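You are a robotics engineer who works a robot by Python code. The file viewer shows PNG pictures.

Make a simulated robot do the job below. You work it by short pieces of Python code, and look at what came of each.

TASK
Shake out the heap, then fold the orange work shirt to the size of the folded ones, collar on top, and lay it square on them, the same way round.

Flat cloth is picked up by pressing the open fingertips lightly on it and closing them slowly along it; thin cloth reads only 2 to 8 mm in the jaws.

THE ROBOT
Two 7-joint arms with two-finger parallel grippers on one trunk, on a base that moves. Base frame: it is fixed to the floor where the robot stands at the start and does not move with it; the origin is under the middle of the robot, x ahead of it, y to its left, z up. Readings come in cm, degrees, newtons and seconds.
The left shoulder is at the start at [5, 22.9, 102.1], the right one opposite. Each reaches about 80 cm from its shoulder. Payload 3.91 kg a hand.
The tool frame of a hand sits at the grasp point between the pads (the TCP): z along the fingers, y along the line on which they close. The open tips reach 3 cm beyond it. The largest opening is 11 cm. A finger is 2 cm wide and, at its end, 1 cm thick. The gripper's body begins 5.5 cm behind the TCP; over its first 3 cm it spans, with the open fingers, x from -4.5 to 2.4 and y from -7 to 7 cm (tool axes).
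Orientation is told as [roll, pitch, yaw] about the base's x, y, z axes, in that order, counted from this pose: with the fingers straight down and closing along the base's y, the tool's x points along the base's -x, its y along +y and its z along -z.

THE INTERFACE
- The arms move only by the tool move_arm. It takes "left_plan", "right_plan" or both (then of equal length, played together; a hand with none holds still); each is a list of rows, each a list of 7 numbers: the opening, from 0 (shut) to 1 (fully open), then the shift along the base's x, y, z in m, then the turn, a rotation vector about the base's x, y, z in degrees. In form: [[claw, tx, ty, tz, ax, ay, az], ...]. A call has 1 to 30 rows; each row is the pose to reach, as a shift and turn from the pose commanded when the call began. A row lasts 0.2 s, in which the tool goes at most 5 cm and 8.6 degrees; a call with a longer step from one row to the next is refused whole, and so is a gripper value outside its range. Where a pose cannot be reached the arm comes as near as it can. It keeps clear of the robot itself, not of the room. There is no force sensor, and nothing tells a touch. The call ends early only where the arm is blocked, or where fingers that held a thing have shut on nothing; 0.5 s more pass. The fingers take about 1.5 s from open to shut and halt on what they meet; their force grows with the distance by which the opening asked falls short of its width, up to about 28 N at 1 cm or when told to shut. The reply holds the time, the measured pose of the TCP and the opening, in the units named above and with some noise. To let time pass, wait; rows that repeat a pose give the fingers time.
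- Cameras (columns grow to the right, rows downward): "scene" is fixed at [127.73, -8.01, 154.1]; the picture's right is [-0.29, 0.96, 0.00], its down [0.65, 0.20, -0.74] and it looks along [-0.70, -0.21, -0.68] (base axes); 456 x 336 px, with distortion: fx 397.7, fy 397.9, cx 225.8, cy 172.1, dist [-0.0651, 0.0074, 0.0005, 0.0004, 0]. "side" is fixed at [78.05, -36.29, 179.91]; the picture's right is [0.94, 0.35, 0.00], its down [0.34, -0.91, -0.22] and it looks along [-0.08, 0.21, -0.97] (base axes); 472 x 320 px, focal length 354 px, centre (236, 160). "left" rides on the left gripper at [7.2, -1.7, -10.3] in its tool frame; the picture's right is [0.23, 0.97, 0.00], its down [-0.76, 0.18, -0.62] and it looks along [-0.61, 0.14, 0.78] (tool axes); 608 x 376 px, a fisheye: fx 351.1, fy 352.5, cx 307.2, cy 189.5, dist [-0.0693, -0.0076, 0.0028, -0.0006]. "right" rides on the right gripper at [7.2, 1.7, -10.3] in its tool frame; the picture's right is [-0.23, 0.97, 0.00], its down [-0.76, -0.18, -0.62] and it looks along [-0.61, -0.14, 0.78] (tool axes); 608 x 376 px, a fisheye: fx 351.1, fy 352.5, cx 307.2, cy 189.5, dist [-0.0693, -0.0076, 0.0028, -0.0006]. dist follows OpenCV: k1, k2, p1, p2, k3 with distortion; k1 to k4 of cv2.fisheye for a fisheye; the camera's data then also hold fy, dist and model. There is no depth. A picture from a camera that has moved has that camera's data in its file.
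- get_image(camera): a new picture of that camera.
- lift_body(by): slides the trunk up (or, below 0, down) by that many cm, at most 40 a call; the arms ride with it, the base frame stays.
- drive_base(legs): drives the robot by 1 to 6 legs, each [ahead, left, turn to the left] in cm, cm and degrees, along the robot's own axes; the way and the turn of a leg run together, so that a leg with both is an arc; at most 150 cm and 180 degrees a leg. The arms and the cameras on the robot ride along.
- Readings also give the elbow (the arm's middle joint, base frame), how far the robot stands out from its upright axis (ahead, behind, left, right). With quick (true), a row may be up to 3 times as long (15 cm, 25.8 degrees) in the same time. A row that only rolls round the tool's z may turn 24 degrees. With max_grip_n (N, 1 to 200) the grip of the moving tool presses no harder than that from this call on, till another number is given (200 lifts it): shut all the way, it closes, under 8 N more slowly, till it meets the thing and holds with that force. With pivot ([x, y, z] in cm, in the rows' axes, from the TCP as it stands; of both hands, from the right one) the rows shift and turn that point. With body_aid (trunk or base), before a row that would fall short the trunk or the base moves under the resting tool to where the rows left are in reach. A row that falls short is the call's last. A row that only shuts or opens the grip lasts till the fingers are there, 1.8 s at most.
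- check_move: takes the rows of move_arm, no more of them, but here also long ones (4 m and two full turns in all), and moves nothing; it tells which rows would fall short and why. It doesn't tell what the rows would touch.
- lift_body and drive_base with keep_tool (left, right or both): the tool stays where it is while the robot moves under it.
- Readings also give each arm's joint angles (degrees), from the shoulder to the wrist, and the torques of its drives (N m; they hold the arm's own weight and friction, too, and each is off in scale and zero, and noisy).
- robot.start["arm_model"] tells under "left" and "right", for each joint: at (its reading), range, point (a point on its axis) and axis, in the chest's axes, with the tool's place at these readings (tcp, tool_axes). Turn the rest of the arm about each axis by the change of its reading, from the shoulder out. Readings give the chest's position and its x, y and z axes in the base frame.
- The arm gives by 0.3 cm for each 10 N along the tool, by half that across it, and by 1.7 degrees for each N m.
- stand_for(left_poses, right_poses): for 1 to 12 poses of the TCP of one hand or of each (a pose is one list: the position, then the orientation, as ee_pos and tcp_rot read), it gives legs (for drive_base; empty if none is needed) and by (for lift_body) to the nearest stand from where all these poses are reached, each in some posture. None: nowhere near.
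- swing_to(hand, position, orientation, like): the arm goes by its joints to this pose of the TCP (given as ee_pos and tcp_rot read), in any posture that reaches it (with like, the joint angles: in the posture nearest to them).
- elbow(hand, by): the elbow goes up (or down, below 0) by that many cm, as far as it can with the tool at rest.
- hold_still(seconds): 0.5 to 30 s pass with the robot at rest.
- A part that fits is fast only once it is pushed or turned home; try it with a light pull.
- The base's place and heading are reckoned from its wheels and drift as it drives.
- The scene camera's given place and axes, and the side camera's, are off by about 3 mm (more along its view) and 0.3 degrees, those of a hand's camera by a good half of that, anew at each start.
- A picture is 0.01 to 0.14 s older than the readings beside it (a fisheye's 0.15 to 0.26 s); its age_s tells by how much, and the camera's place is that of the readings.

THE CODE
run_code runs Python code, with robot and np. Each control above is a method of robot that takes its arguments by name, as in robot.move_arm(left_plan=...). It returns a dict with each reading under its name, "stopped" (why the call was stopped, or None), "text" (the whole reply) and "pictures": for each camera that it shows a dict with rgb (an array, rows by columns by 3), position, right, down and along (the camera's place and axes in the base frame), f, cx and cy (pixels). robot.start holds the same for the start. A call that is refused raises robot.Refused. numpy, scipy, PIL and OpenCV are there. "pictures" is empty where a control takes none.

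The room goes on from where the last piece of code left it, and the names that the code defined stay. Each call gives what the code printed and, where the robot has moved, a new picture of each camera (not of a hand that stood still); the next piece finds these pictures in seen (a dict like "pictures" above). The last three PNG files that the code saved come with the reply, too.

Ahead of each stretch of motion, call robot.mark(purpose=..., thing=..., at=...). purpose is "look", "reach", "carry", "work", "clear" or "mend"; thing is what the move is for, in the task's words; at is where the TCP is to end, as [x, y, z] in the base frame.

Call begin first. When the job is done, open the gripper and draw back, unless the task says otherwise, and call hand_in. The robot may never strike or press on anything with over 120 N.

Request:
begin()

```text
The code runs in /workdir/runs/start0.
time: 0.0
left_ee_pos: [41.62, -0.29, 106.85]
left_tcp_rot: [-0.3, 0.0, 0.0]
left_gripper_width: 11.0
left_joint angles: [128.8, 10.9, -98.3, 79.8, -52.4, 96.2, -111.6]
left_joint torques: [13.11, 2.67, 5.19, -3.01, -0.1, 0.08, -0.09]
left_elbow: [29.2, 26.8, 121.2]
right_ee_pos: [34.0, -33.59, 108.38]
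right_tcp_rot: [-0.2, 0.0, 0.0]
right_gripper_width: 11.0
right_joint angles: [-5.0, 125.2, 31.8, 106.0, -48.8, 100.6, -148.3]
right_joint torques: [6.07, 6.88, 4.91, -4.03, -0.13, 0.05, -0.05]
right_elbow: [8.31, -47.61, 120.61]
trunk travel left (down, up): [-24.1, 26.2]
robot x, y, heading: [0.14, -0.16, 0.0]
stands out: [46.0, 30.0, 33.0, 55.0]
chest position: [-0.01, 0.01, 102.12]
chest axes: [[1.0, 0.0, 0.0], [0.0, 1.0, 0.0], [0.0, 0.0, 1.0]]
at 0 s; pictures: scene, right, left, side
```

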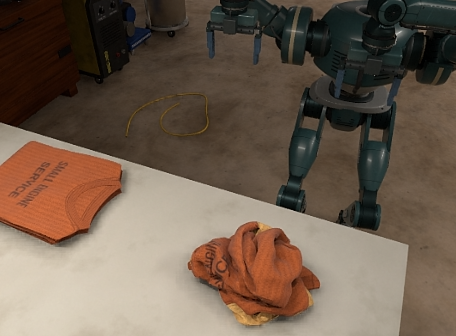

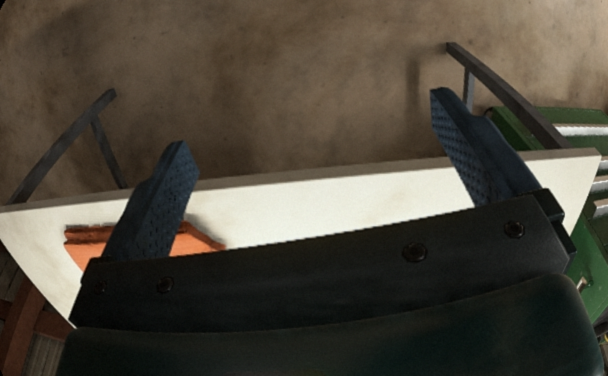

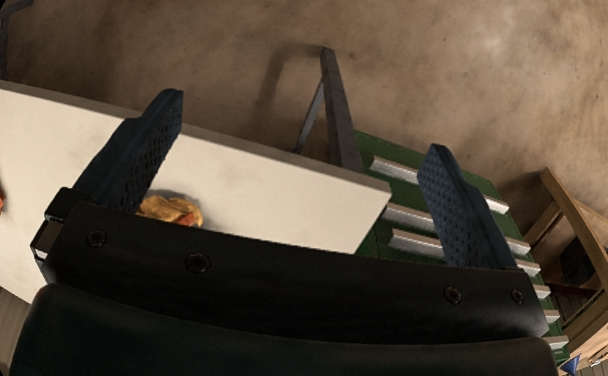

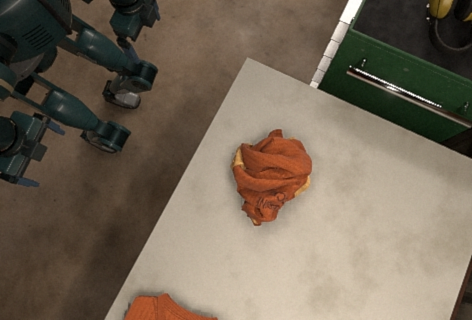

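```python
import cv2, json
from PIL import Image
S=robot.start
print(S.keys())
for k,v in S['pictures'].items():
    print(k,{a:(b if a!='rgb' else b.shape) for a,b in v.items()})
print(S['arm_model'])
def up(p,name,s=3,crop=None):
    im=p['rgb'] if isinstance(p,dict) else p
    if crop: im=im[crop[1]:crop[3],crop[0]:crop[2]]
    Image.fromarray(cv2.resize(np.ascontiguousarray(im),None,fx=s,fy=s,interpolation=cv2.INTER_CUBIC)).save(name)
up(S['pictures']['scene'],'a.png',3)
up(S['pictures']['side'],'b.png',3)
```

```text
dict_keys(['stopped', 'text', 'time', 'left_ee_pos', 'left_tcp_rot', 'left_gripper_width', 'left_joint angles', 'left_joint torques', 'left_elbow', 'right_ee_pos', 'right_tcp_rot', 'right_gripper_width', 'right_joint angles', 'right_joint torques', 'right_elbow', 'trunk travel left (down, up)', 'robot x, y, heading', 'stands out', 'chest position', 'chest axes', 'pictures', 'arm_model'])
scene {'position': array([127.73,  -8.01, 154.1 ]), 'right': array([-0.288 ,  0.9576,  0.    ]), 'down': array([ 0.6483,  0.195 , -0.736 ]), 'along': array([-0.7048, -0.212 , -0.6769]), 'f': 397.7, 'cx': 225.8, 'cy': 172.1, 'fy': 397.9, 'dist': array([-0.0651,  0.0074,  0.0005,  0.0004,  0.    ]), 'model': 'radial', 'age_s': 0.04, 'rgb': (336, 456, 3)}
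right {'position': array([ 26.71, -31.88, 118.81]), 'right': array([ 0.2277,  0.9737, -0.0027]), 'down': array([ 0.7613, -0.1763,  0.6239]), 'along': array([ 0.6071, -0.144 , -0.7815]), 'f': 351.1, 'cx': 307.2, 'cy': 189.5, 'fy': 352.5, 'dist': array([-0.0693, -0.0076,  0.0028, -0.0006]), 'model': 'fisheye', 'age_s': 0.167, 'rgb': (376, 608, 3)}
left {'position': array([ 34.44,  -1.95, 117.24]), 'right': array([-0.2274,  0.9737, -0.0053]), 'down': array([0.7614, 0.1813, 0.6224]), 'along': array([ 0.6071,  0.1374, -0.7826]), 'f': 351.1, 'cx': 307.2, 'cy': 189.5, 'fy': 352.5, 'dist': array([-0.0693, -0.0076,  0.0028, -0.0006]), 'model': 'fisheye', 'age_s': 0.23, 'rgb': (376, 608, 3)}
side {'position': array([ 78.05, -36.29, 179.91]), 'right': array([0.9371, 0.3491, 0.    ]), 'down': array([ 0.3403, -0.9135, -0.2228]), 'along': array([-0.0778,  0.2088, -0.9749]), 'f': 353.9, 'cx': 236.0, 'cy': 160.0, 'age_s': 0.019, 'rgb': (320, 472, 3)}
{'left': {'at': [128.83, 10.87, -98.28, 79.83, -52.36, 96.22, -111.62], 'range': [[-66.0, 170.0], [-23.0, 147.0], [-147.0, 147.0], [2.0, 144.0], [-164.0, 164.0], [-115.0, 115.0], [-172.0, 172.0]], 'point': [[5.0, 16.46, 0.0], [5.0, 22.9, 0.0], [12.11, 24.65, 5.73], [29.19, 26.8, 19.1], [34.13, 18.65, 21.4], [41.62, -0.18, 23.71], [41.62, -0.21, 18.21]], 'axis': [[0.0, -1.0, 0.0], [-0.6271, 0.0, 0.779], [-0.765, -0.1886, -0.6158], [0.5994, 0.1415, -0.7879], [-0.367, 0.9233, -0.1135], [0.9293, 0.3692, -0.0019], [-0.0001, 0.0054, 1.0]], 'slides': [False, False, False, False, False, False, False], 'tcp': [41.62, -0.28, 4.72], 'tool_axes': [[-1.0, -0.0008, -0.0001], [-0.0008, 1.0, -0.0054], [0.0001, -0.0054, -1.0]]}, 'right': {'at': [-5.02, 125.17, 31.77, 106.0, -48.81, 100.59, -148.33], 'range': [[-66.0, 170.0], [-23.0, 147.0], [-147.0, 147.0],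 [2.0, 144.0], [-164.0, 164.0], [-115.0, 115.0], [-172.0, 172.0]], 'point': [[5.0, -16.46, 0.0], [5.0, -22.9, 0.0], [5.47, -30.5, 5.34], [8.33, -47.63, 18.5], [16.95, -44.08, 21.55], [34.01, -33.53, 25.27], [34.01, -33.55, 19.77]], 'axis': [[0.0, -1.0, 0.0], [-0.9962, 0.0, 0.0875], [0.0504, -0.8174, 0.5739], [-0.4636, 0.4898, 0.7384], [0.8364, 0.5168, 0.1824], [-0.5252, 0.8509, -0.0024], [0.0001, -0.0028, -1.0]], 'slides': [False, False, False, False, False, False, False], 'tcp': [34.01, -33.59, 6.27], 'tool_axes': [[-1.0, -0.0002, 0.0], [-0.0002, 1.0, -0.0028], [0.0001, -0.0028, -1.0]]}}
at 0 s; pictures: a.png, b.png
```

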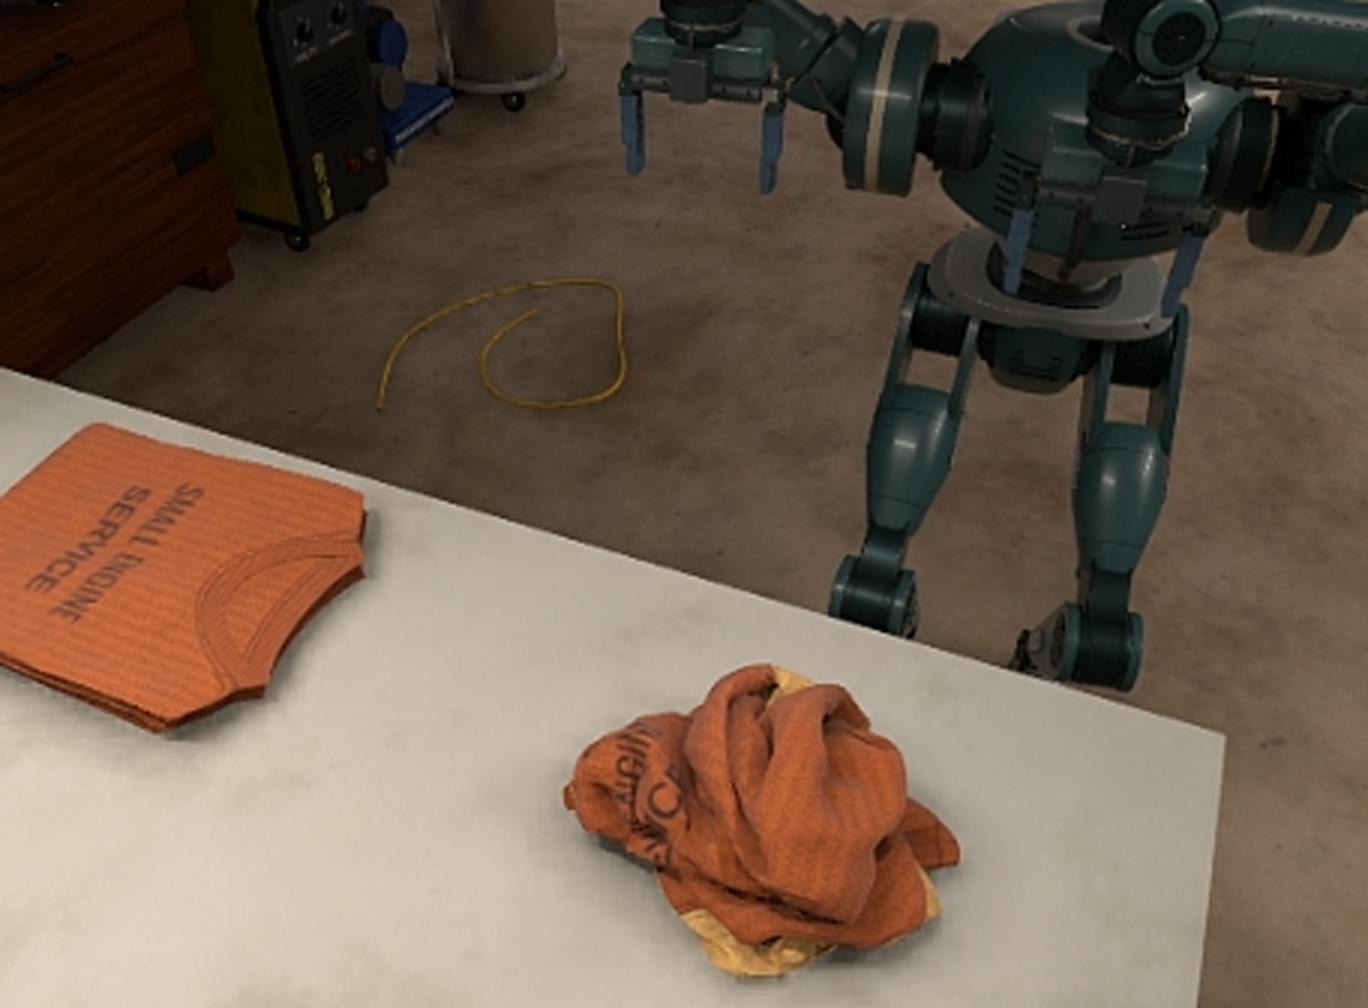

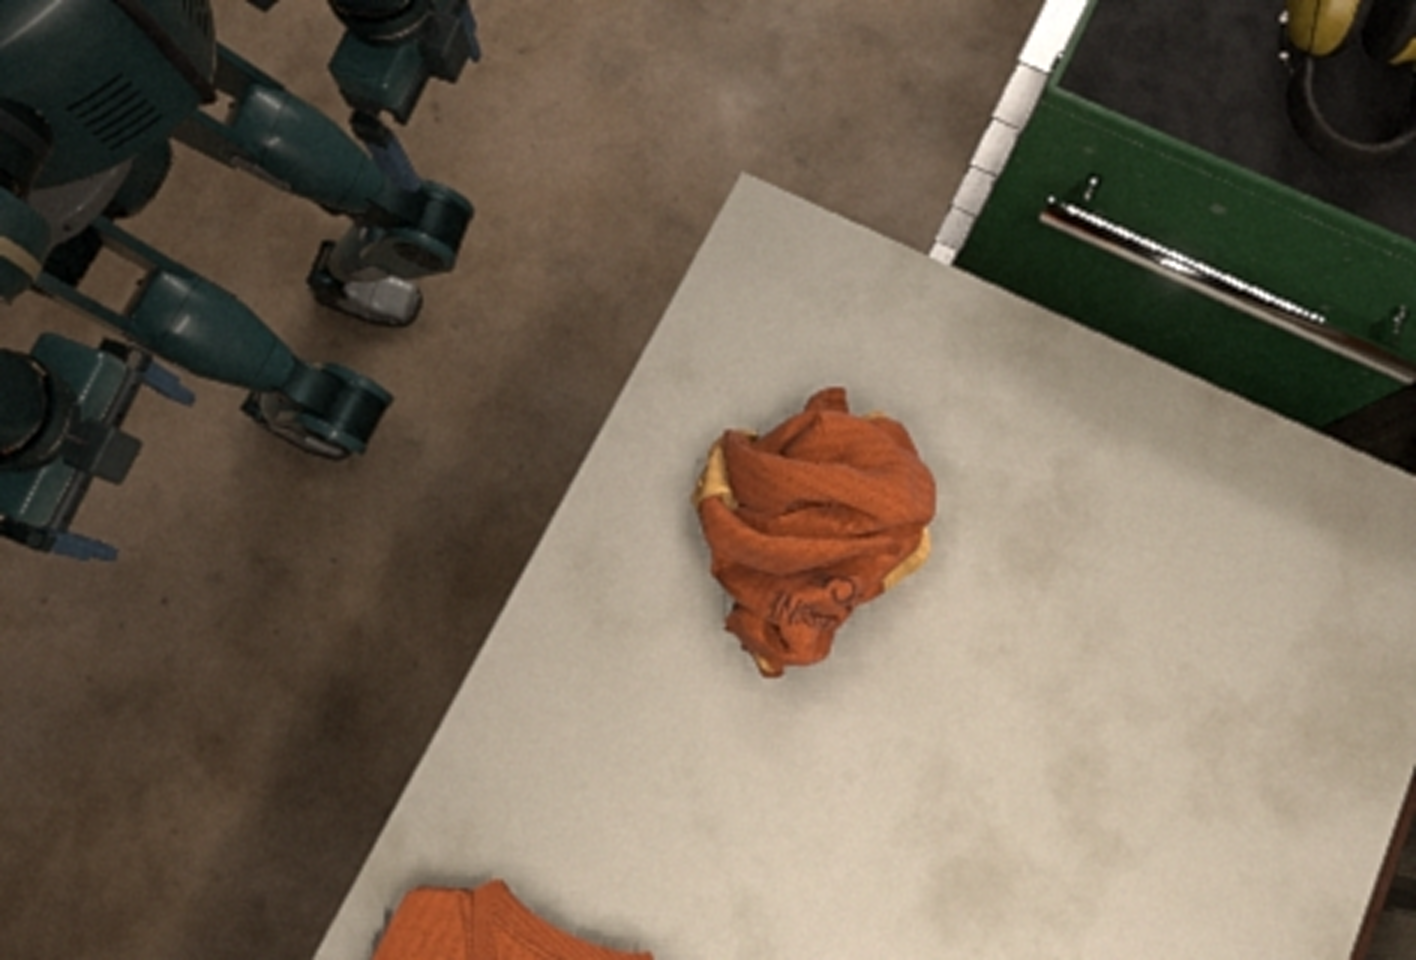

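```python
def Kd(p):
    K=np.array([[p['f'],0,p['cx']],[0,p.get('fy',p['f']),p['cy']],[0,0,1.]])
    return K,np.array(p.get('dist',np.zeros(5)),float)
def Rm(p):
    R=np.array([p['right'],p['down'],p['along']],float)
    U,_,Vt=np.linalg.svd(R); return U@Vt
def ray(p,uv):
    K,d=Kd(p); uv=np.array(uv,float).reshape(-1,1,2)
    if p.get('model')=='fisheye': n=cv2.fisheye.undistortPoints(uv,K,d.reshape(4,1))
    else: n=cv2.undistortPoints(uv,K,d)
    n=n.reshape(-1,2); v=np.c_[n,np.ones(len(n))]@Rm(p)
    return v/np.linalg.norm(v,axis=1,keepdims=True)
def onz(p,uv,z):
    v=ray(p,uv); o=np.array(p['position'])
    return o+v*((z-o[2])/v[:,2])[:,None]
def proj(p,X):
    X=np.array(X,float).reshape(-1,3); c=(X-np.array(p['position']))@Rm(p).T
    K,d=Kd(p)
    if p.get('model')=='fisheye':
        r=np.hypot(c[:,0],c[:,1]); th=np.arctan2(r,c[:,2])
        thd=th*(1+d[0]*th**2+d[1]*th**4+d[2]*th**6+d[3]*th**8)
        s=thd/np.maximum(r,1e-9); x=c[:,0]*s; y=c[:,1]*s
        bad=th>1.45
    else:
        x=c[:,0]/c[:,2]; y=c[:,1]/c[:,2]; r2=x*x+y*y
        k=1+d[0]*r2+d[1]*r2**2+d[4]*r2**3
        x,y=x*k+2*d[2]*x*y+d[3]*(r2+2*x*x), y*k+d[2]*(r2+2*y*y)+2*d[3]*x*y
        bad=(c[:,2]<=0)|(r2>2)
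    uv=np.c_[K[0,0]*x+K[0,2],K[1,1]*y+K[1,2]]; uv[bad]=-1000
    return uv
def tri(*pp):
    A=np.zeros((3,3));b=np.zeros(3);L=[]
    for p,uv in pp:
        v=ray(p,uv)[0];o=np.array(p['position']);M=np.eye(3)-np.outer(v,v);A+=M;b+=M@o;L.append((M,o))
    X=np.linalg.solve(A,b)
    return X.round(2),[round(float(np.linalg.norm(M@(X-o))),2) for M,o in L]
P0=S['pictures']
print('corner',tri((P0['scene'],(1225/3-.33,736/3-.33)),(P0['side'],(743/3-.33,172/3-.33))))
print('corner',tri((P0['scene'],(1225/3-.33,736/3-.33)),(P0['side'],(743/3-.33,172/3-.33)),(P0['left'],(390,183))))
print('stack collar',tri((P0['scene'],(362/3,545/3)),(P0['side'],(498/3,882/3))))
print('stack corner',tri((P0['scene'],(362/3,495/3)),(P0['side'],(412/3,888/3))))
up(P0['left'],'a.png',2);up(P0['right'],'b.png',2)
```

```text
corner (array([61.98, 16.87, 79.8 ]), [0.26, 0.26])
corner (array([61.28, 17.02, 78.39]), [0.28, 0.9, 0.91])
stack collar (array([ 65.79, -54.87,  83.79]), [0.15, 0.15])
stack corner (array([ 59.06, -58.3 ,  82.93]), [0.11, 0.11])
at 0 s; pictures: a.png, b.png
```

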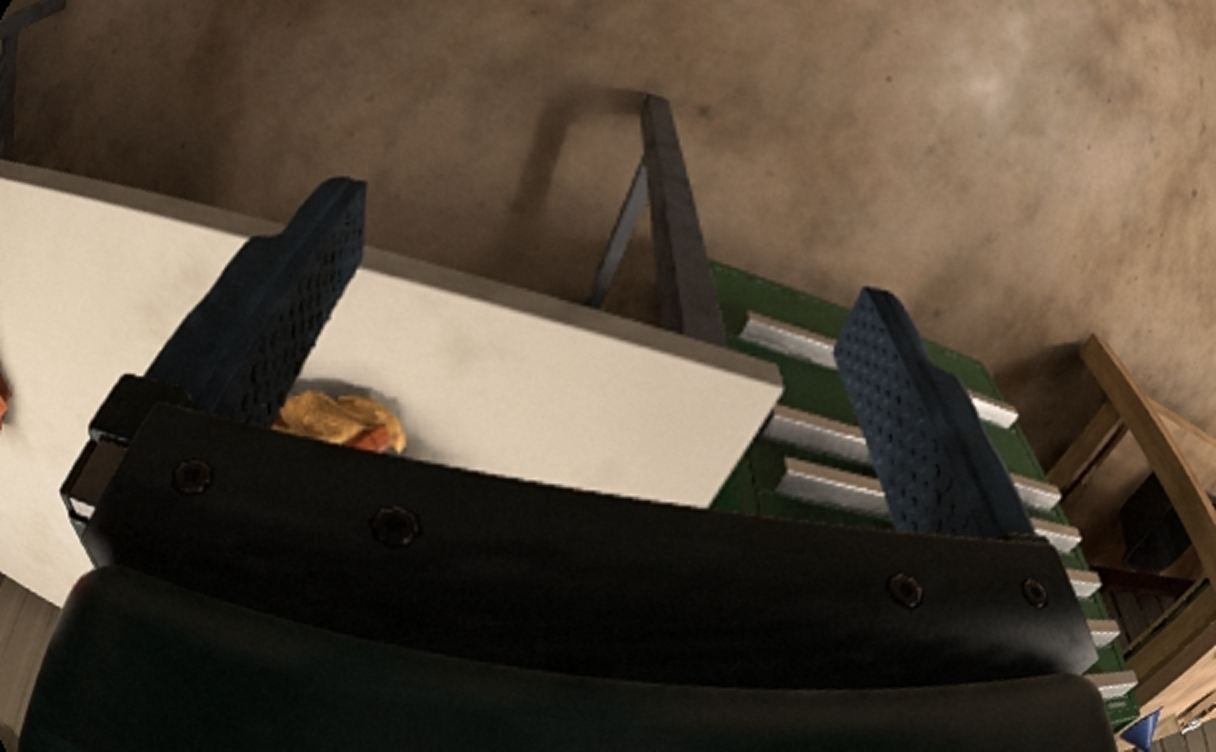

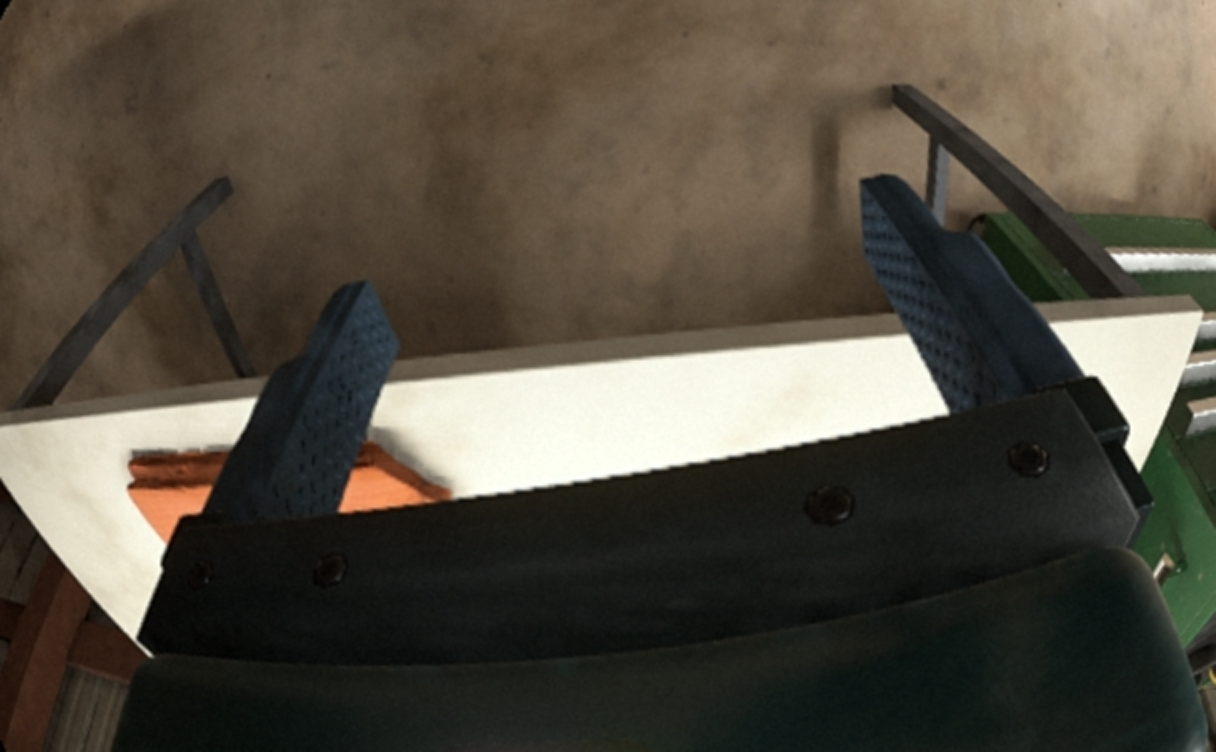

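```python
print('corner',tri((P0['scene'],(1225/3-.33,736/3-.33)),(P0['side'],(743/3-.33,172/3-.33)),(P0['left'],(391,193.5)),(P0['right'],(601,156))))
def ortho(p,z,xr=(40,150),yr=(-130,30),s=8,grid=10):
    # image: up = +x, left = +y (as the robot sees it)
    xs=np.arange(xr[1],xr[0],-1/s); ys=np.arange(yr[1],yr[0],-1/s)
    Y,X=np.meshgrid(ys,xs)
    uv=proj(p,np.c_[X.ravel(),Y.ravel(),np.full(X.size,z)]).astype(np.float32)
    im=cv2.remap(np.ascontiguousarray(p['rgb']),uv[:,0].reshape(X.shape),uv[:,1].reshape(X.shape),cv2.INTER_CUBIC)
    if grid:
        ov=im.copy()
        for x in range(int(np.ceil(xr[0]/grid)*grid),int(xr[1])+1,grid):
            r=int((xr[1]-x)*s); cv2.line(ov,(0,r),(im.shape[1],r),(0,120,255),1)
        for y in range(int(np.ceil(yr[0]/grid)*grid),int(yr[1])+1,grid):
            c=int((yr[1]-y)*s); cv2.line(ov,(c,0),(c,im.shape[0]),(0,120,255),1)
        im=cv2.addWeighted(im,.65,ov,.35,0)
        for x in range(int(np.ceil(xr[0]/grid)*grid),int(xr[1])+1,grid):
            cv2.putText(im,str(x),(2,int((xr[1]-x)*s)-2),0,.45,(0,60,255),1)
        for y in range(int(np.ceil(yr[0]/grid)*grid),int(yr[1])+1,grid):
            cv2.putText(im,str(y),(int((yr[1]-y)*s)+2,12),0,.45,(0,60,255),1)
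    return im
def sv(im,n): Image.fromarray(im).save(n)
sv(ortho(P0['scene'],79.8),'a.png');sv(ortho(P0['side'],79.8),'b.png');sv(ortho(P0['right'],79.8),'c.png')
```

```text
corner (array([61.84, 16.83, 79.56]), [0.14, 0.41, 0.42, 0.15])
at 0 s; pictures: a.png, b.png, c.png
```

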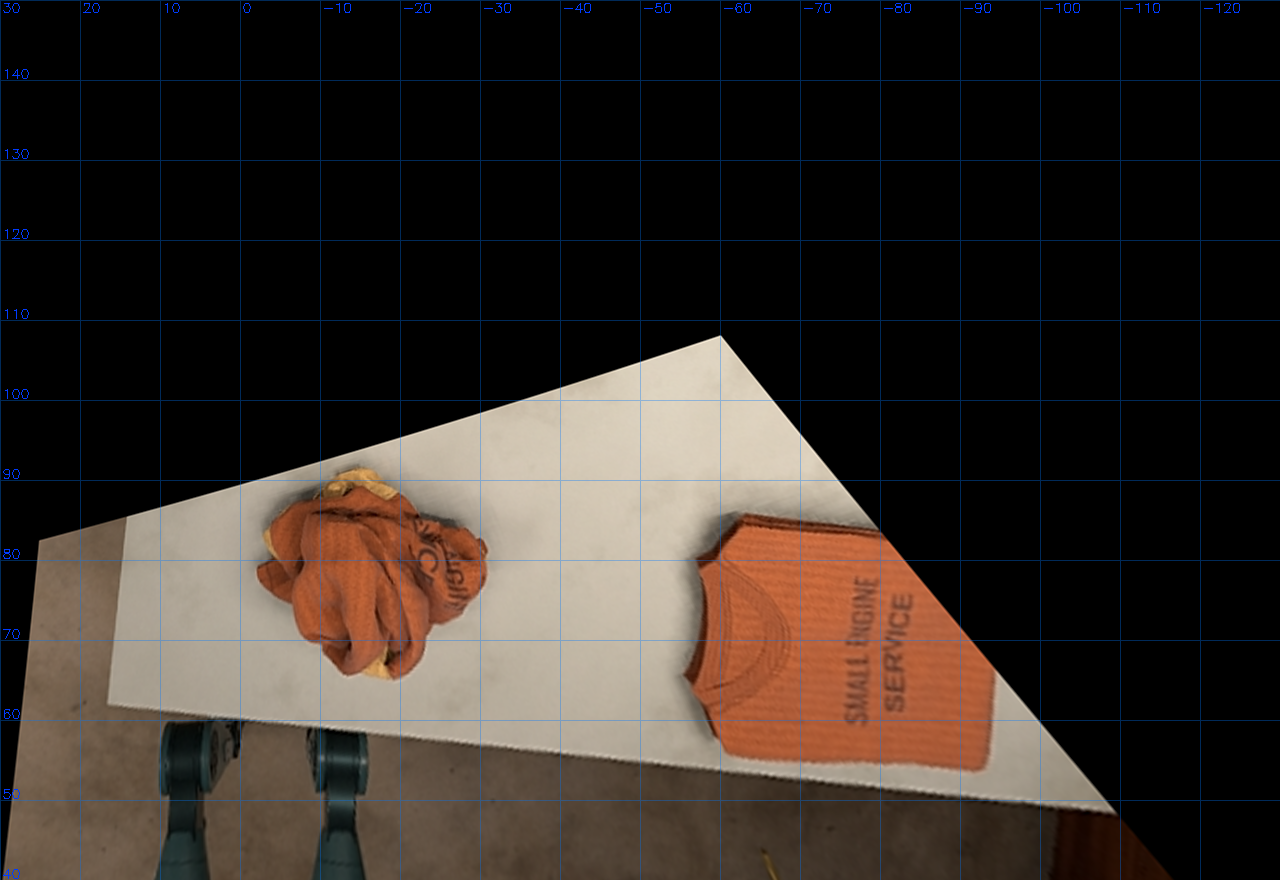

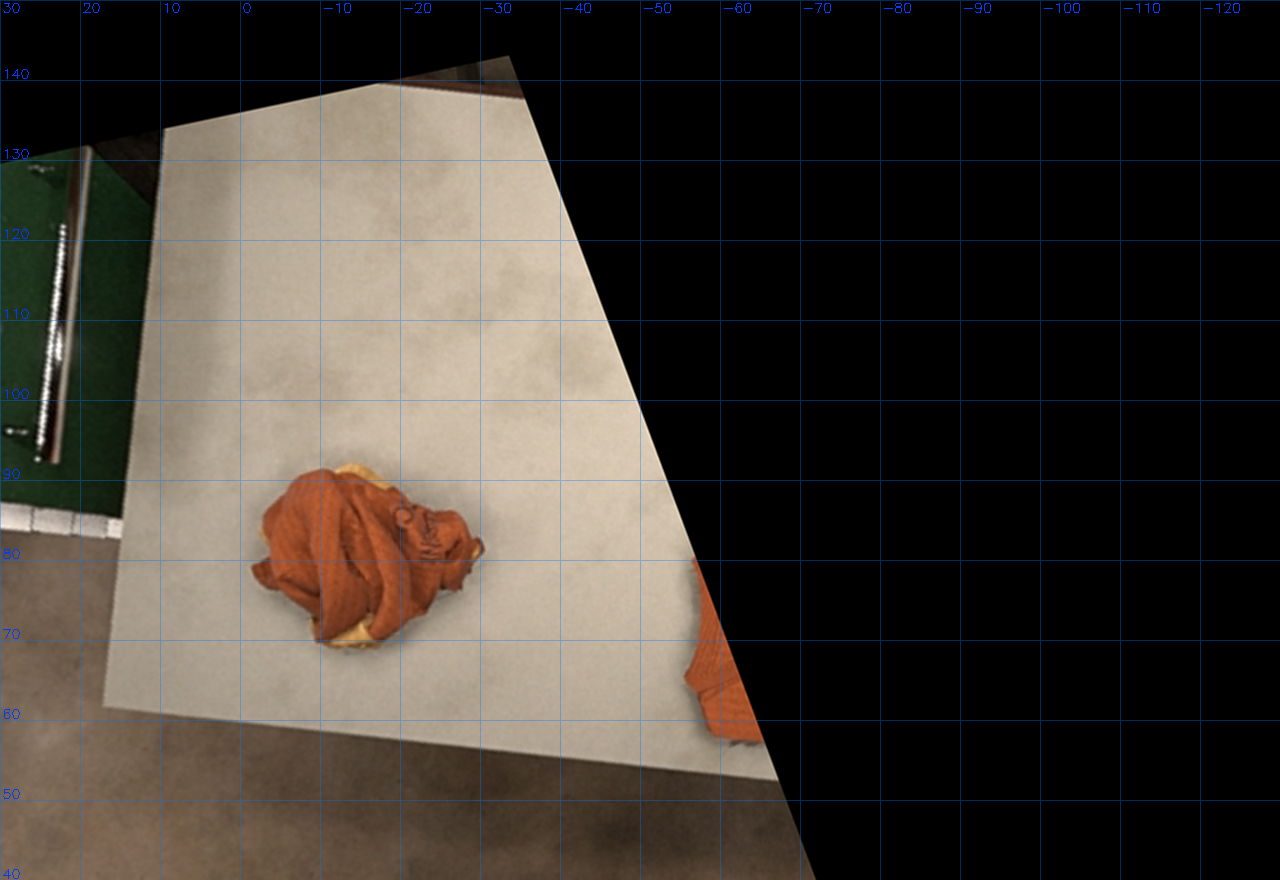

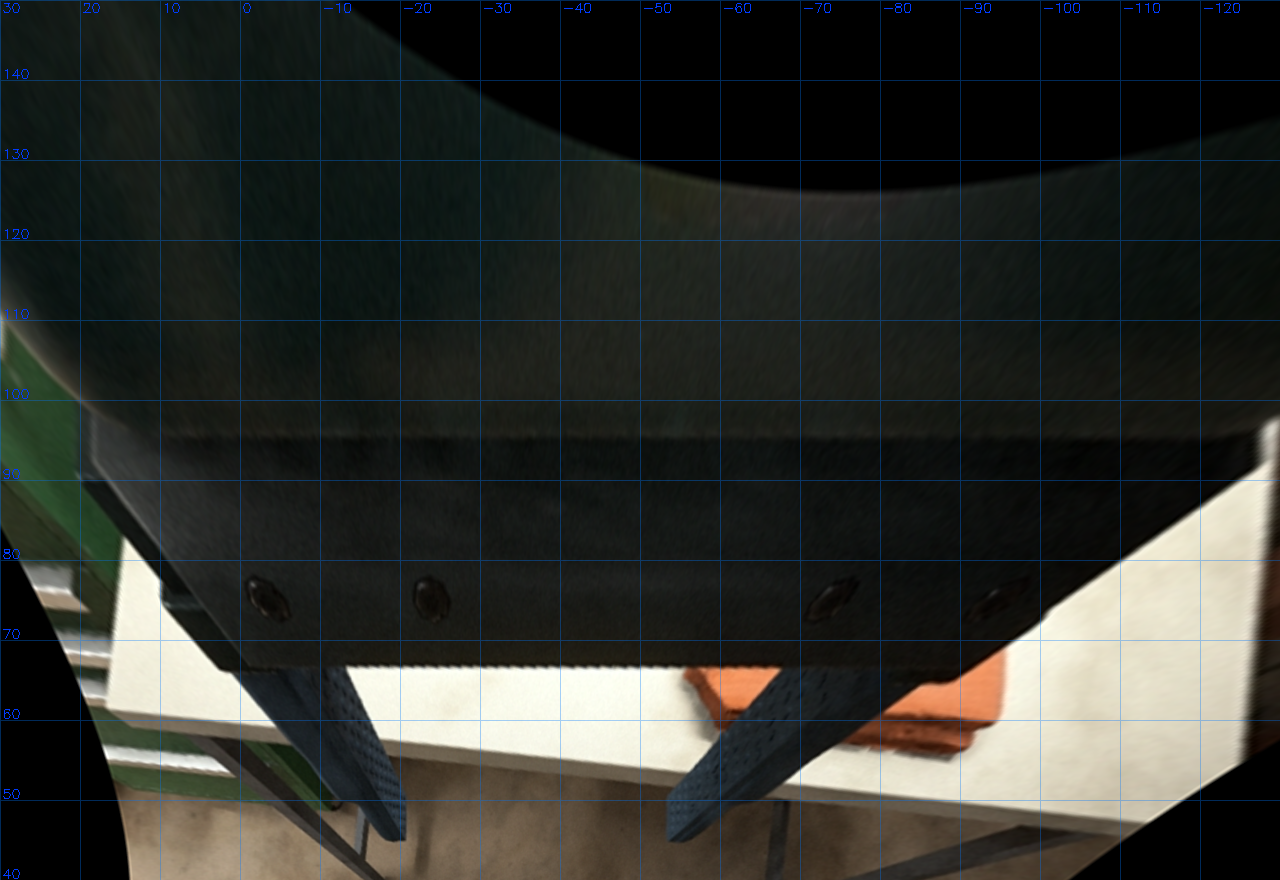

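```python
def grab(cam,n=1):
    ps=[robot.get_image(camera=cam)['pictures'][cam] for _ in range(n)]
    p=dict(ps[-1]); p['rgb']=np.mean([q['rgb'] for q in ps],0).round().astype(np.uint8); return p
sc0=grab('scene',5); sd0=grab('side',5)
up(sc0,'a.png',7,(175,205,335,336)); up(sd0,'b.png',9,(220,118,325,236))
sv(ortho(sc0,83.2,(48,96),(-100,-48),20,5),'c.png')
```

```text
at 0 s; pictures: a.png, b.png, c.png
```

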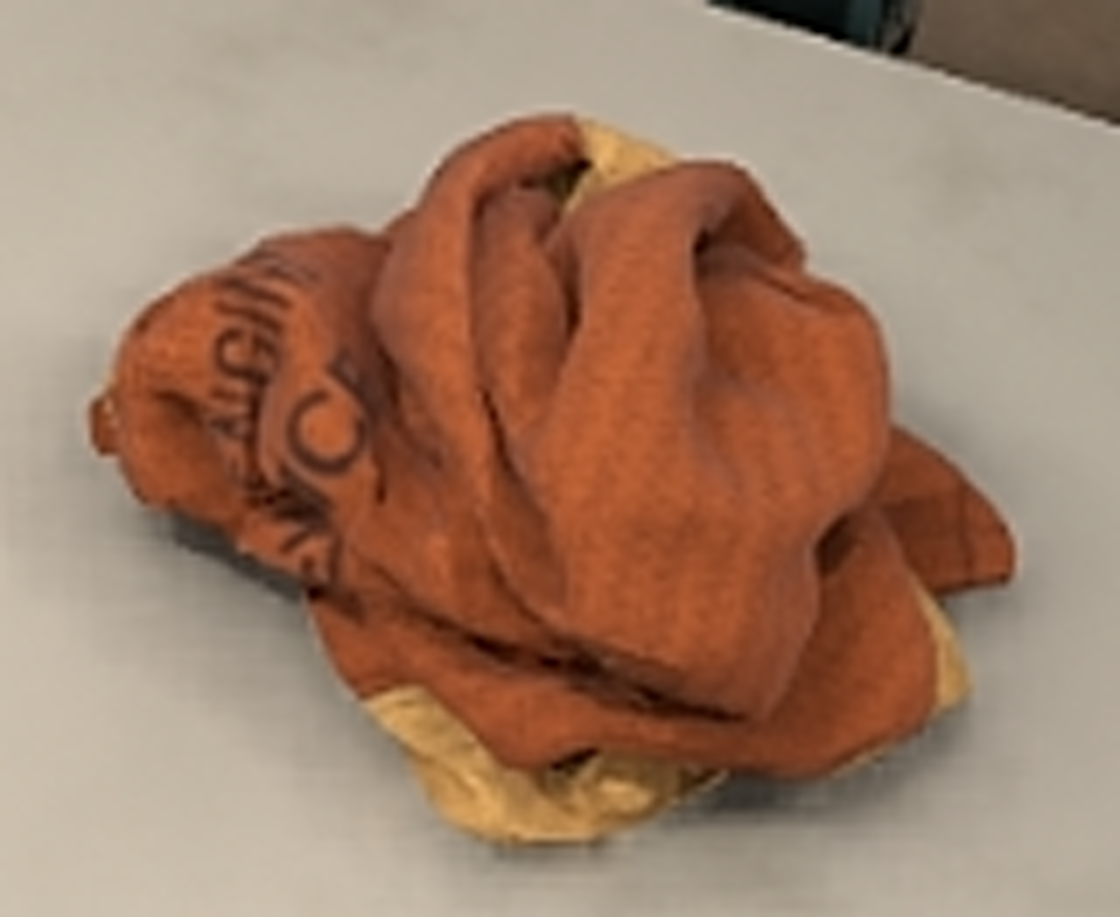

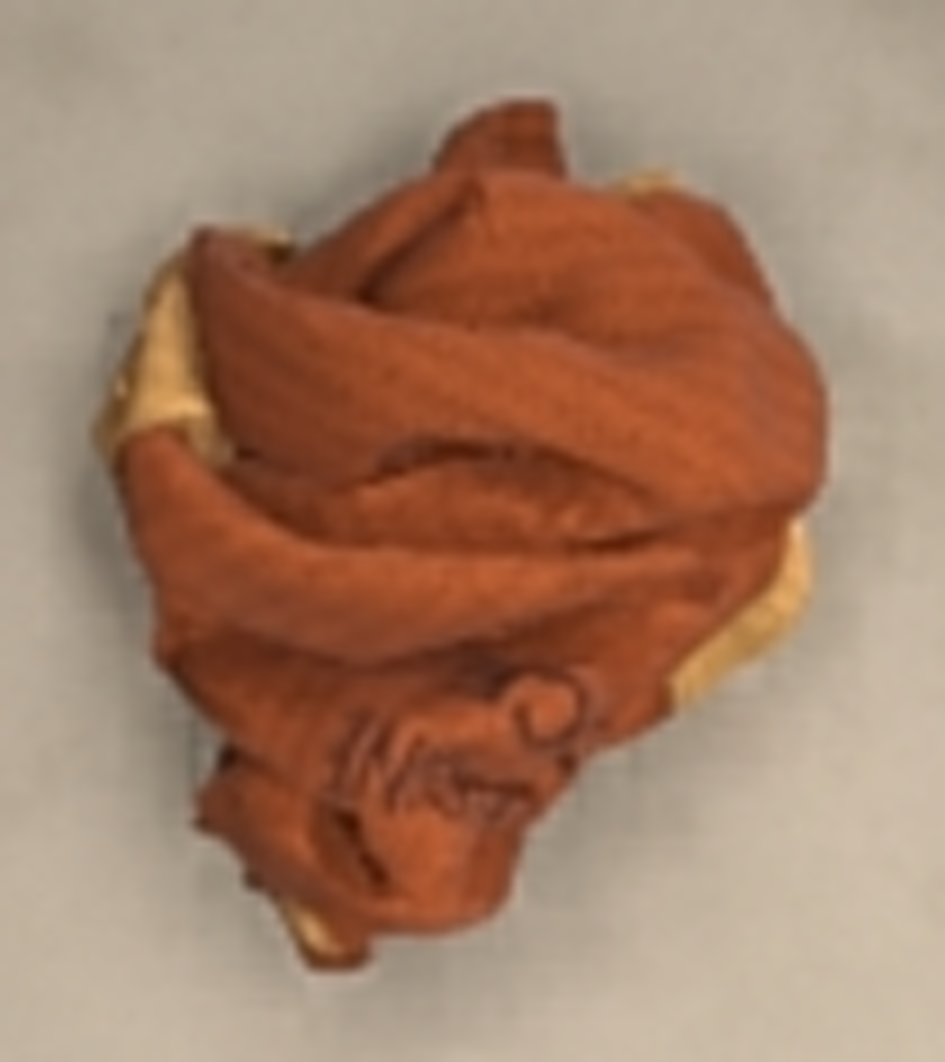

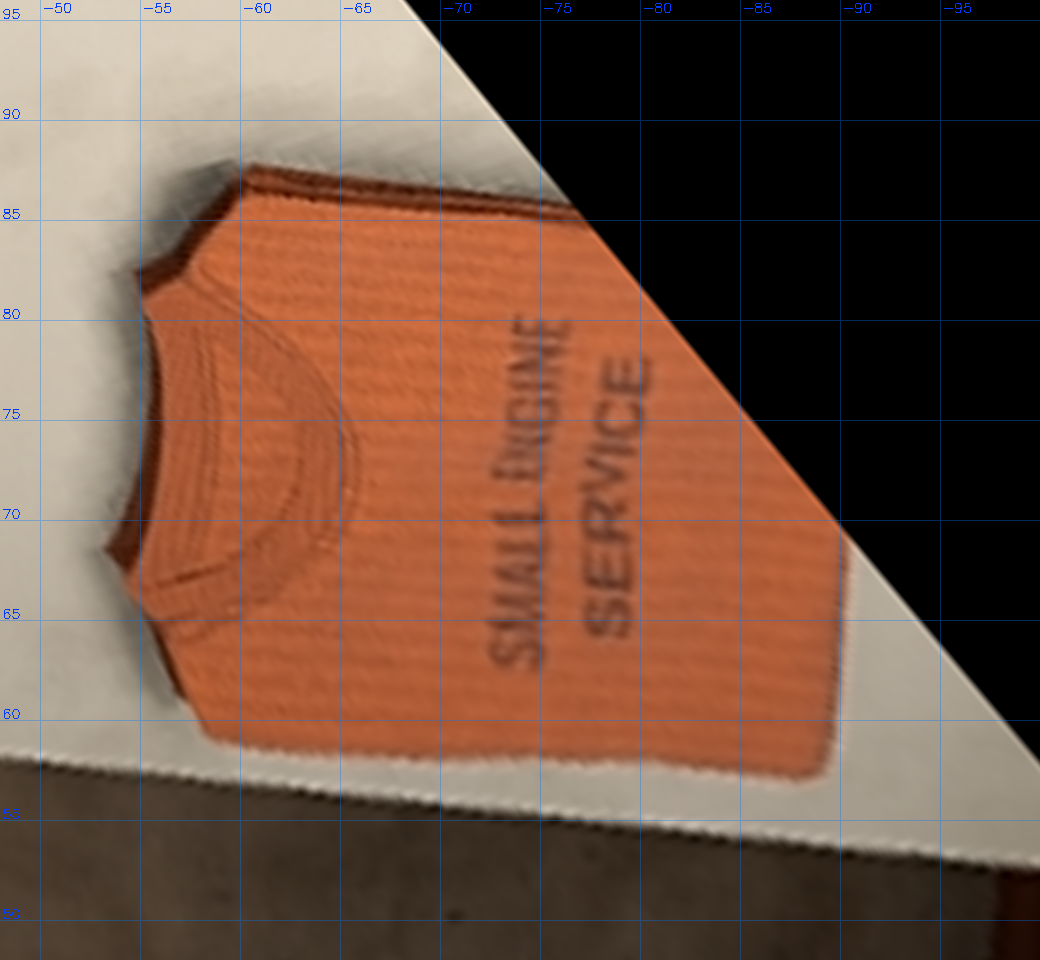

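```python
import time
def A(u,v,s=7,o=(175,205)): return ((u+.5)/s-.5+o[0],(v+.5)/s-.5+o[1])
def B(u,v): return A(u,v,9,(220,118))
for n,a,b in [('C',(328,432),(550,710)),('tip',(100,425),(335,955)),('hem corner',(1012,580),(552,103)),('yel/or near',(578,120),(125,435)),('top far',(765,715),(822,480)),('yel far',(365,700),(670,705))]:
    print(n,tri((sc0,A(*a)),(sd0,B(*b))))
print('kneeR',tri((sc0,(878/3,590/3)),(sd0,(355/3,410/3))),'kneeL',tri((sc0,(1100/3,650/3)),(sd0,(445/3,225/3))))
# table edges
def edge_pts(p,p1,p2,n=40,w=4):
    g=cv2.GaussianBlur(p['rgb'].astype(np.float32).mean(2),(0,0),.7)
    p1=np.array(p1,float);p2=np.array(p2,float);d=(p2-p1)/np.linalg.norm(p2-p1);nn=np.array([-d[1],d[0]]);out=[]
    for t in np.linspace(.03,.97,n):
        c=p1+(p2-p1)*t;s=np.arange(-w,w,.1);q=(c+s[:,None]*nn).astype(np.float32)
        v=cv2.remap(g,q[:,0][None],q[:,1][None],cv2.INTER_CUBIC)[0];gr=np.abs(np.gradient(v))**4
        out.append(c+nn*(s*gr).sum()/gr.sum())
    return np.array(out)
e1=edge_pts(sc0,(0,122),(408,245));e2=edge_pts(sd0,(247,57),(105,319))
for z in (79,79.5,80,80.5):
    a=onz(sc0,e1,z);b=onz(sd0,e2,z)
    print(z,np.polyfit(a[:,1],a[:,0],1).round(3),np.polyfit(b[:,1],b[:,0],1).round(3))
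```

```text
C (array([ 85.05, -21.68,  87.77]), [0.06, 0.06])
tip (array([ 81.92, -30.07,  80.16]), [0.19, 0.19])
hem corner (array([79.32, -1.84, 80.32]), [0.27, 0.27])
yel/or near (array([ 70.48, -17.95,  86.02]), [0.01, 0.01])
top far (array([ 89.97, -10.09,  85.97]), [1.9, 1.9])
yel far (array([ 89.06, -19.27,  81.1 ]), [0.18, 0.18])
kneeR (array([ 19.72, -14.28,  44.41]), [0.46, 0.46]) kneeL (array([19.7 , 14.51, 42.44]), [0.18, 0.18])
79 [ 0.107 59.435] [ 0.11  59.637]
79.5 [ 0.107 59.896] [ 0.11  59.748]
80 [ 0.107 60.356] [ 0.11  59.859]
80.5 [ 0.107 60.816] [ 0.11  59.969]
at 0 s; pictures: none, as the robot has not moved
```

```python
from scipy.spatial.transform import Rotation as Rot, Slerp
ZT=79.5; TH=-6.15
O=np.array([61.6,16.85]); U=np.array([np.cos(np.radians(TH)),np.sin(np.radians(TH))]); W=np.array([-U[1],U[0]])
def T(u,v,z):  # table frame (u: depth from near edge, v: to the right from left edge) -> base
    return np.r_[O+u*U-v*W,z]
def toT(X):
    X=np.array(X,float); d=X[...,:2]-O; return np.concatenate([(d@U)[...,None],(-d@W)[...,None],X[...,2:]],-1)
R0=np.diag([-1.,1,-1])
def Rrpy(r): return Rot.from_euler('xyz',r,degrees=True).as_matrix()@R0
def rpy(R): return Rot.from_matrix(R@R0.T).as_euler('xyz',degrees=True)
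cmd={}; last={}
def sync(r,hands=('left','right'),grip=False):
    for h in hands:
        g=cmd[h][2] if (h in cmd and not grip) else r[h+'_gripper_width']/11
        cmd[h]=[np.array(r[h+'_ee_pos'],float),Rrpy(r[h+'_tcp_rot']),min(1,g)]
def show(r,full=False):
    last.update(r)
    print('t',r.get('time'),'stopped',r.get('stopped'),'base',r.get('robot x, y, heading'),'chest',r.get('chest position'))
    for h in('left','right'):
        print(' ',h,r[h+'_ee_pos'],'T',toT(r[h+'_ee_pos']).round(1),r[h+'_tcp_rot'],'w',r[h+'_gripper_width'],'q',r[h+'_joint angles'],'elb',r[h+'_elbow'])
    if full or r.get('stopped'): print(r['text'][:700])
sync(S)
robot.mark(purpose='reach',thing='the heap',at=[74.6,-20,106.8])
r=robot.drive_base(legs=[[33.6,-13.4,-6.15]]); show(r,True); sync(r)
```

```text
t 2.6 stopped None base [32.4, -15.01, -6.3] chest [32.22, -15.02, 102.14]
  left [73.54, -19.95, 106.82] T [ 15.8  35.3 106.8] [-0.3, 0.0, -6.4] w 11.0 q [128.8, 10.9, -98.3, 79.8, -52.4, 96.2, -111.6] elb [64.23, 8.39, 121.19]
  right [62.29, -52.19, 108.38] T [  8.1  68.6 108.4] [-0.2, 0.0, -6.4] w 11.0 q [-5.0, 125.2, 31.8, 106.0, -48.8, 100.6, -148.3] elb [35.19, -63.31, 120.6]
time: 2.6
left_ee_pos: [73.54, -19.95, 106.82]
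left_tcp_rot: [-0.3, 0.0, -6.4]
left_gripper_width: 11.0
left_joint angles: [128.8, 10.9, -98.3, 79.8, -52.4, 96.2, -111.6]
left_joint torques: [13.15, 3.05, 5.31, -3.09, -0.08, 0.09, -0.13]
left_elbow: [64.23, 8.39, 121.19]
right_ee_pos: [62.29, -52.19, 108.38]
right_tcp_rot: [-0.2, 0.0, -6.4]
right_gripper_width: 11.0
right_joint angles: [-5.0, 125.2, 31.8, 106.0, -48.8, 100.6, -148.3]
right_joint torques: [6.34, 6.73, 4.83, -4.06, -0.12, 0.03, -0.05]
right_elbow: [35.19, -63.31, 120.6]
trunk travel left (down, up): [-24.1, 26.2]
robot x, y, heading: [32.4, -15.01, -6.3]
stands out: [46.0, 30.0, 33.0, 55.0]
chest position: [32.22, -15.02, 102.
at 3 s; pictures: scene, right, left, side
```

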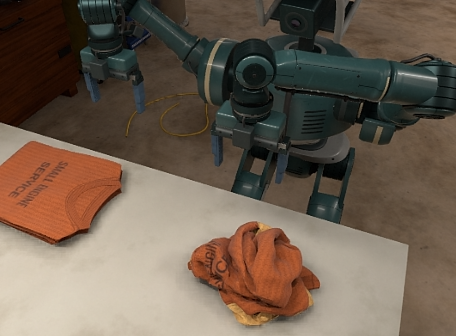

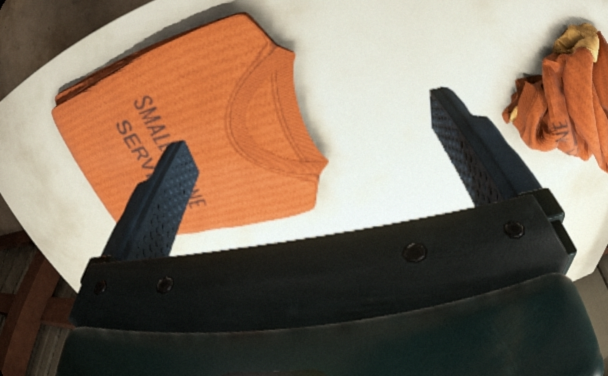

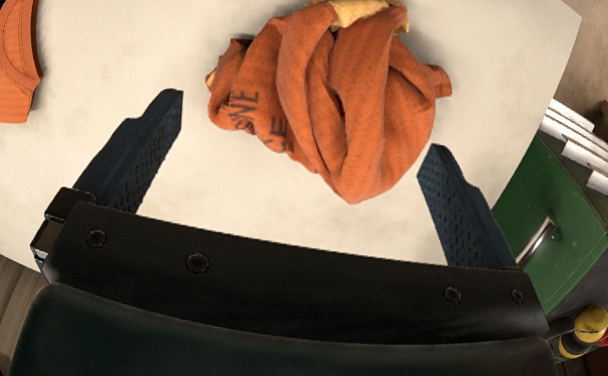

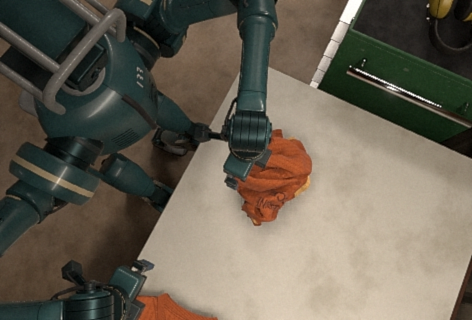

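```python
L1=grab('left',4);R1=grab('right',4)
up(L1,'a.png',4,(190,0,470,215)); up(R1,'b.png',6,(480,5,608,185))
sv(ortho(R1,83.2,(48,96),(-100,-48),20,5),'c.png')
```

```text
at 3 s; pictures: a.png, b.png, c.png
```

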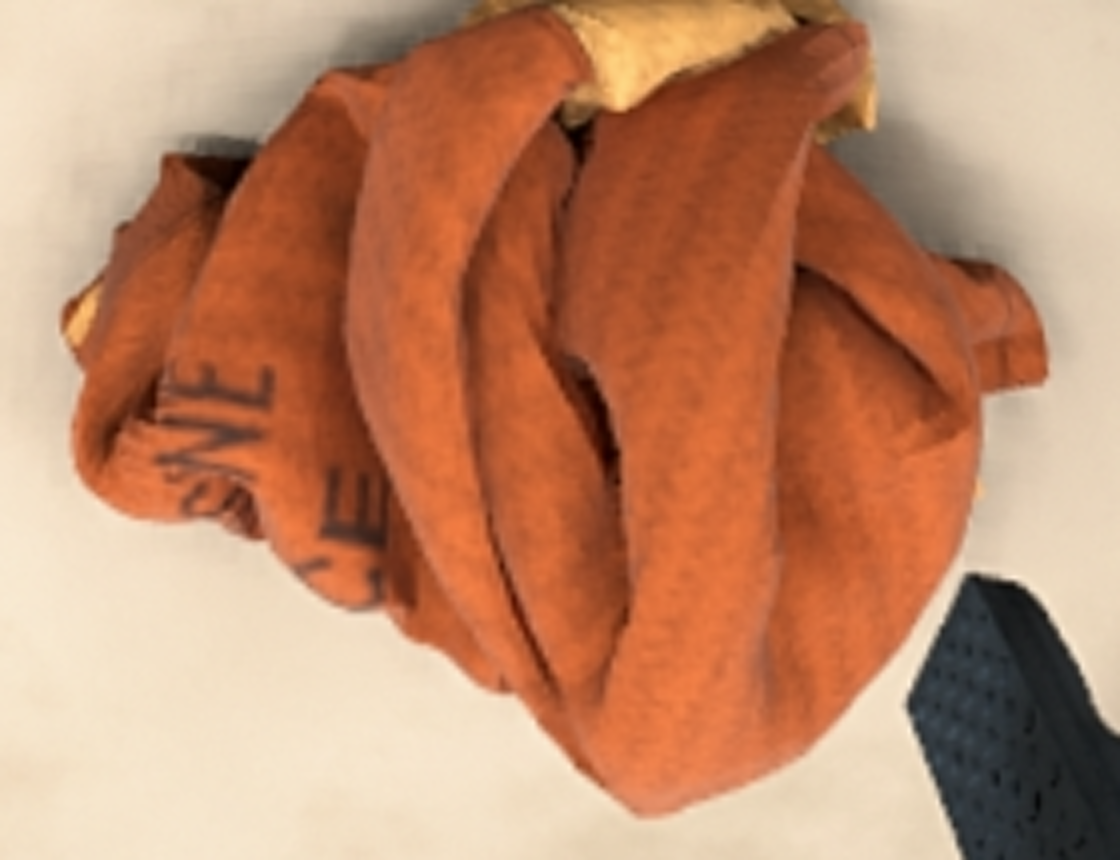

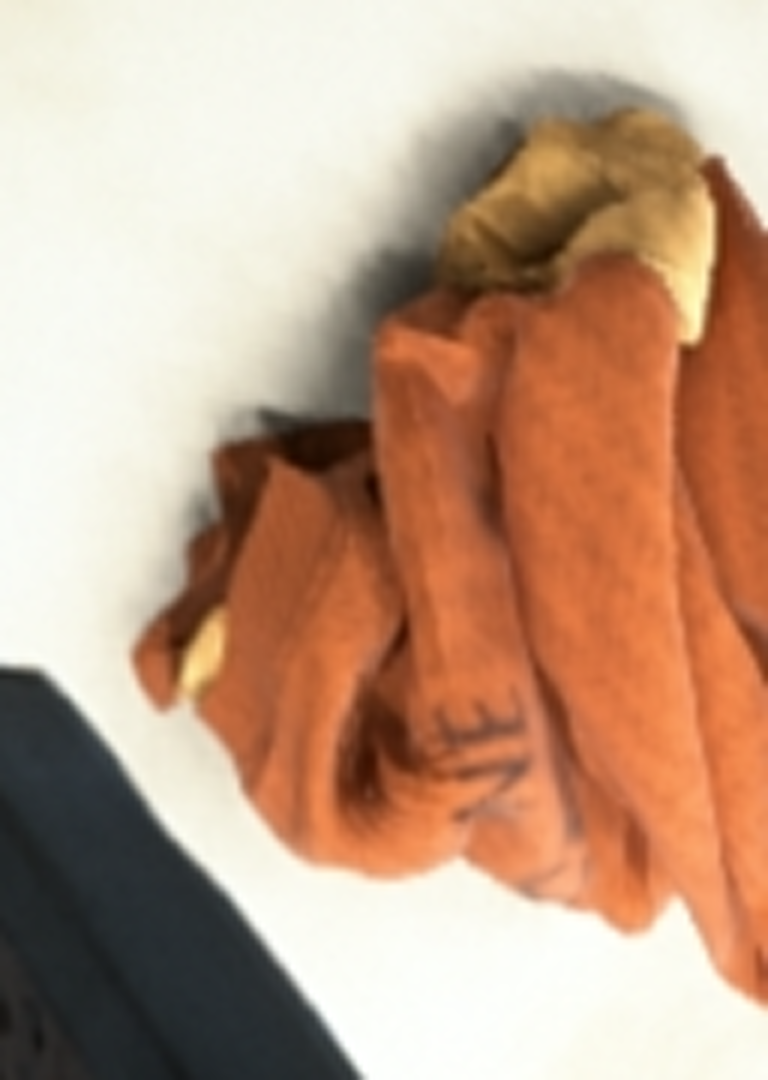

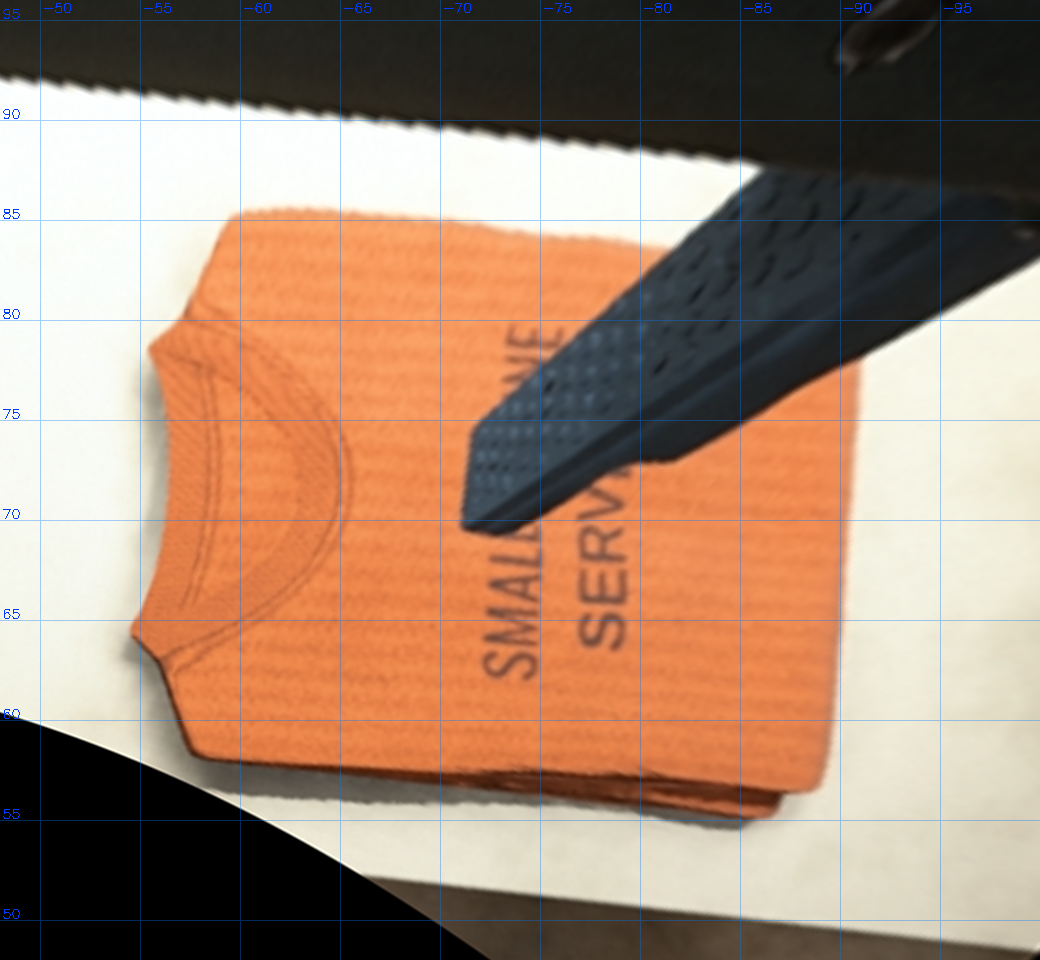

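```python
def Lp(u,v): return A(u,v,4,(190,0))
def Rp(u,v): return A(u,v,6,(480,5))
print('collar tip',tri((R1,Rp(275,460)),(L1,Lp(165,157)),(sd0,B(198,822))))
print('collar tip RL',tri((R1,Rp(275,460)),(L1,Lp(165,157))))
print('tip2',tri((R1,Rp(165,708)),(L1,Lp(66,335)),(sd0,B(362,962))))
print('yellow',tri((R1,Rp(205,655)),(L1,Lp(85,318)),(sd0,B(310,930))))
print('E of NE',tri((R1,Rp(475,725)),(L1,Lp(232,390))))
print('hem corner',tri((sc0,A(1012,580)),(sd0,B(552,103)),(L1,Lp(1045,385))))
print('or/yel',tri((R1,Rp(385,330)),(L1,Lp(322,78))))
ims=[ortho(p,83.5,(70,92),(-36,-16),28,2) for p in (sd0,L1,R1,sc0)]
sv(np.vstack([np.hstack(ims[:2]),np.hstack(ims[2:])]),'a.png')
```

```text
collar tip (array([ 75.75, -27.55,  82.08]), [0.59, 0.46, 0.76])
collar tip RL (array([ 75.05, -27.61,  82.94]), [0.11, 0.11])
tip2 (array([ 81.85, -30.21,  80.92]), [0.29, 0.91, 0.86])
yellow (array([ 80.3 , -29.59,  81.96]), [0.49, 0.37, 0.5])
E of NE (array([ 79.5 , -24.91,  87.65]), [0.02, 0.02])
hem corner (array([79.21, -1.82, 80.06]), [0.25, 0.33, 0.11])
or/yel (array([ 72.75, -23.83,  82.5 ]), [0.15, 0.15])
at 3 s; pictures: a.png
```

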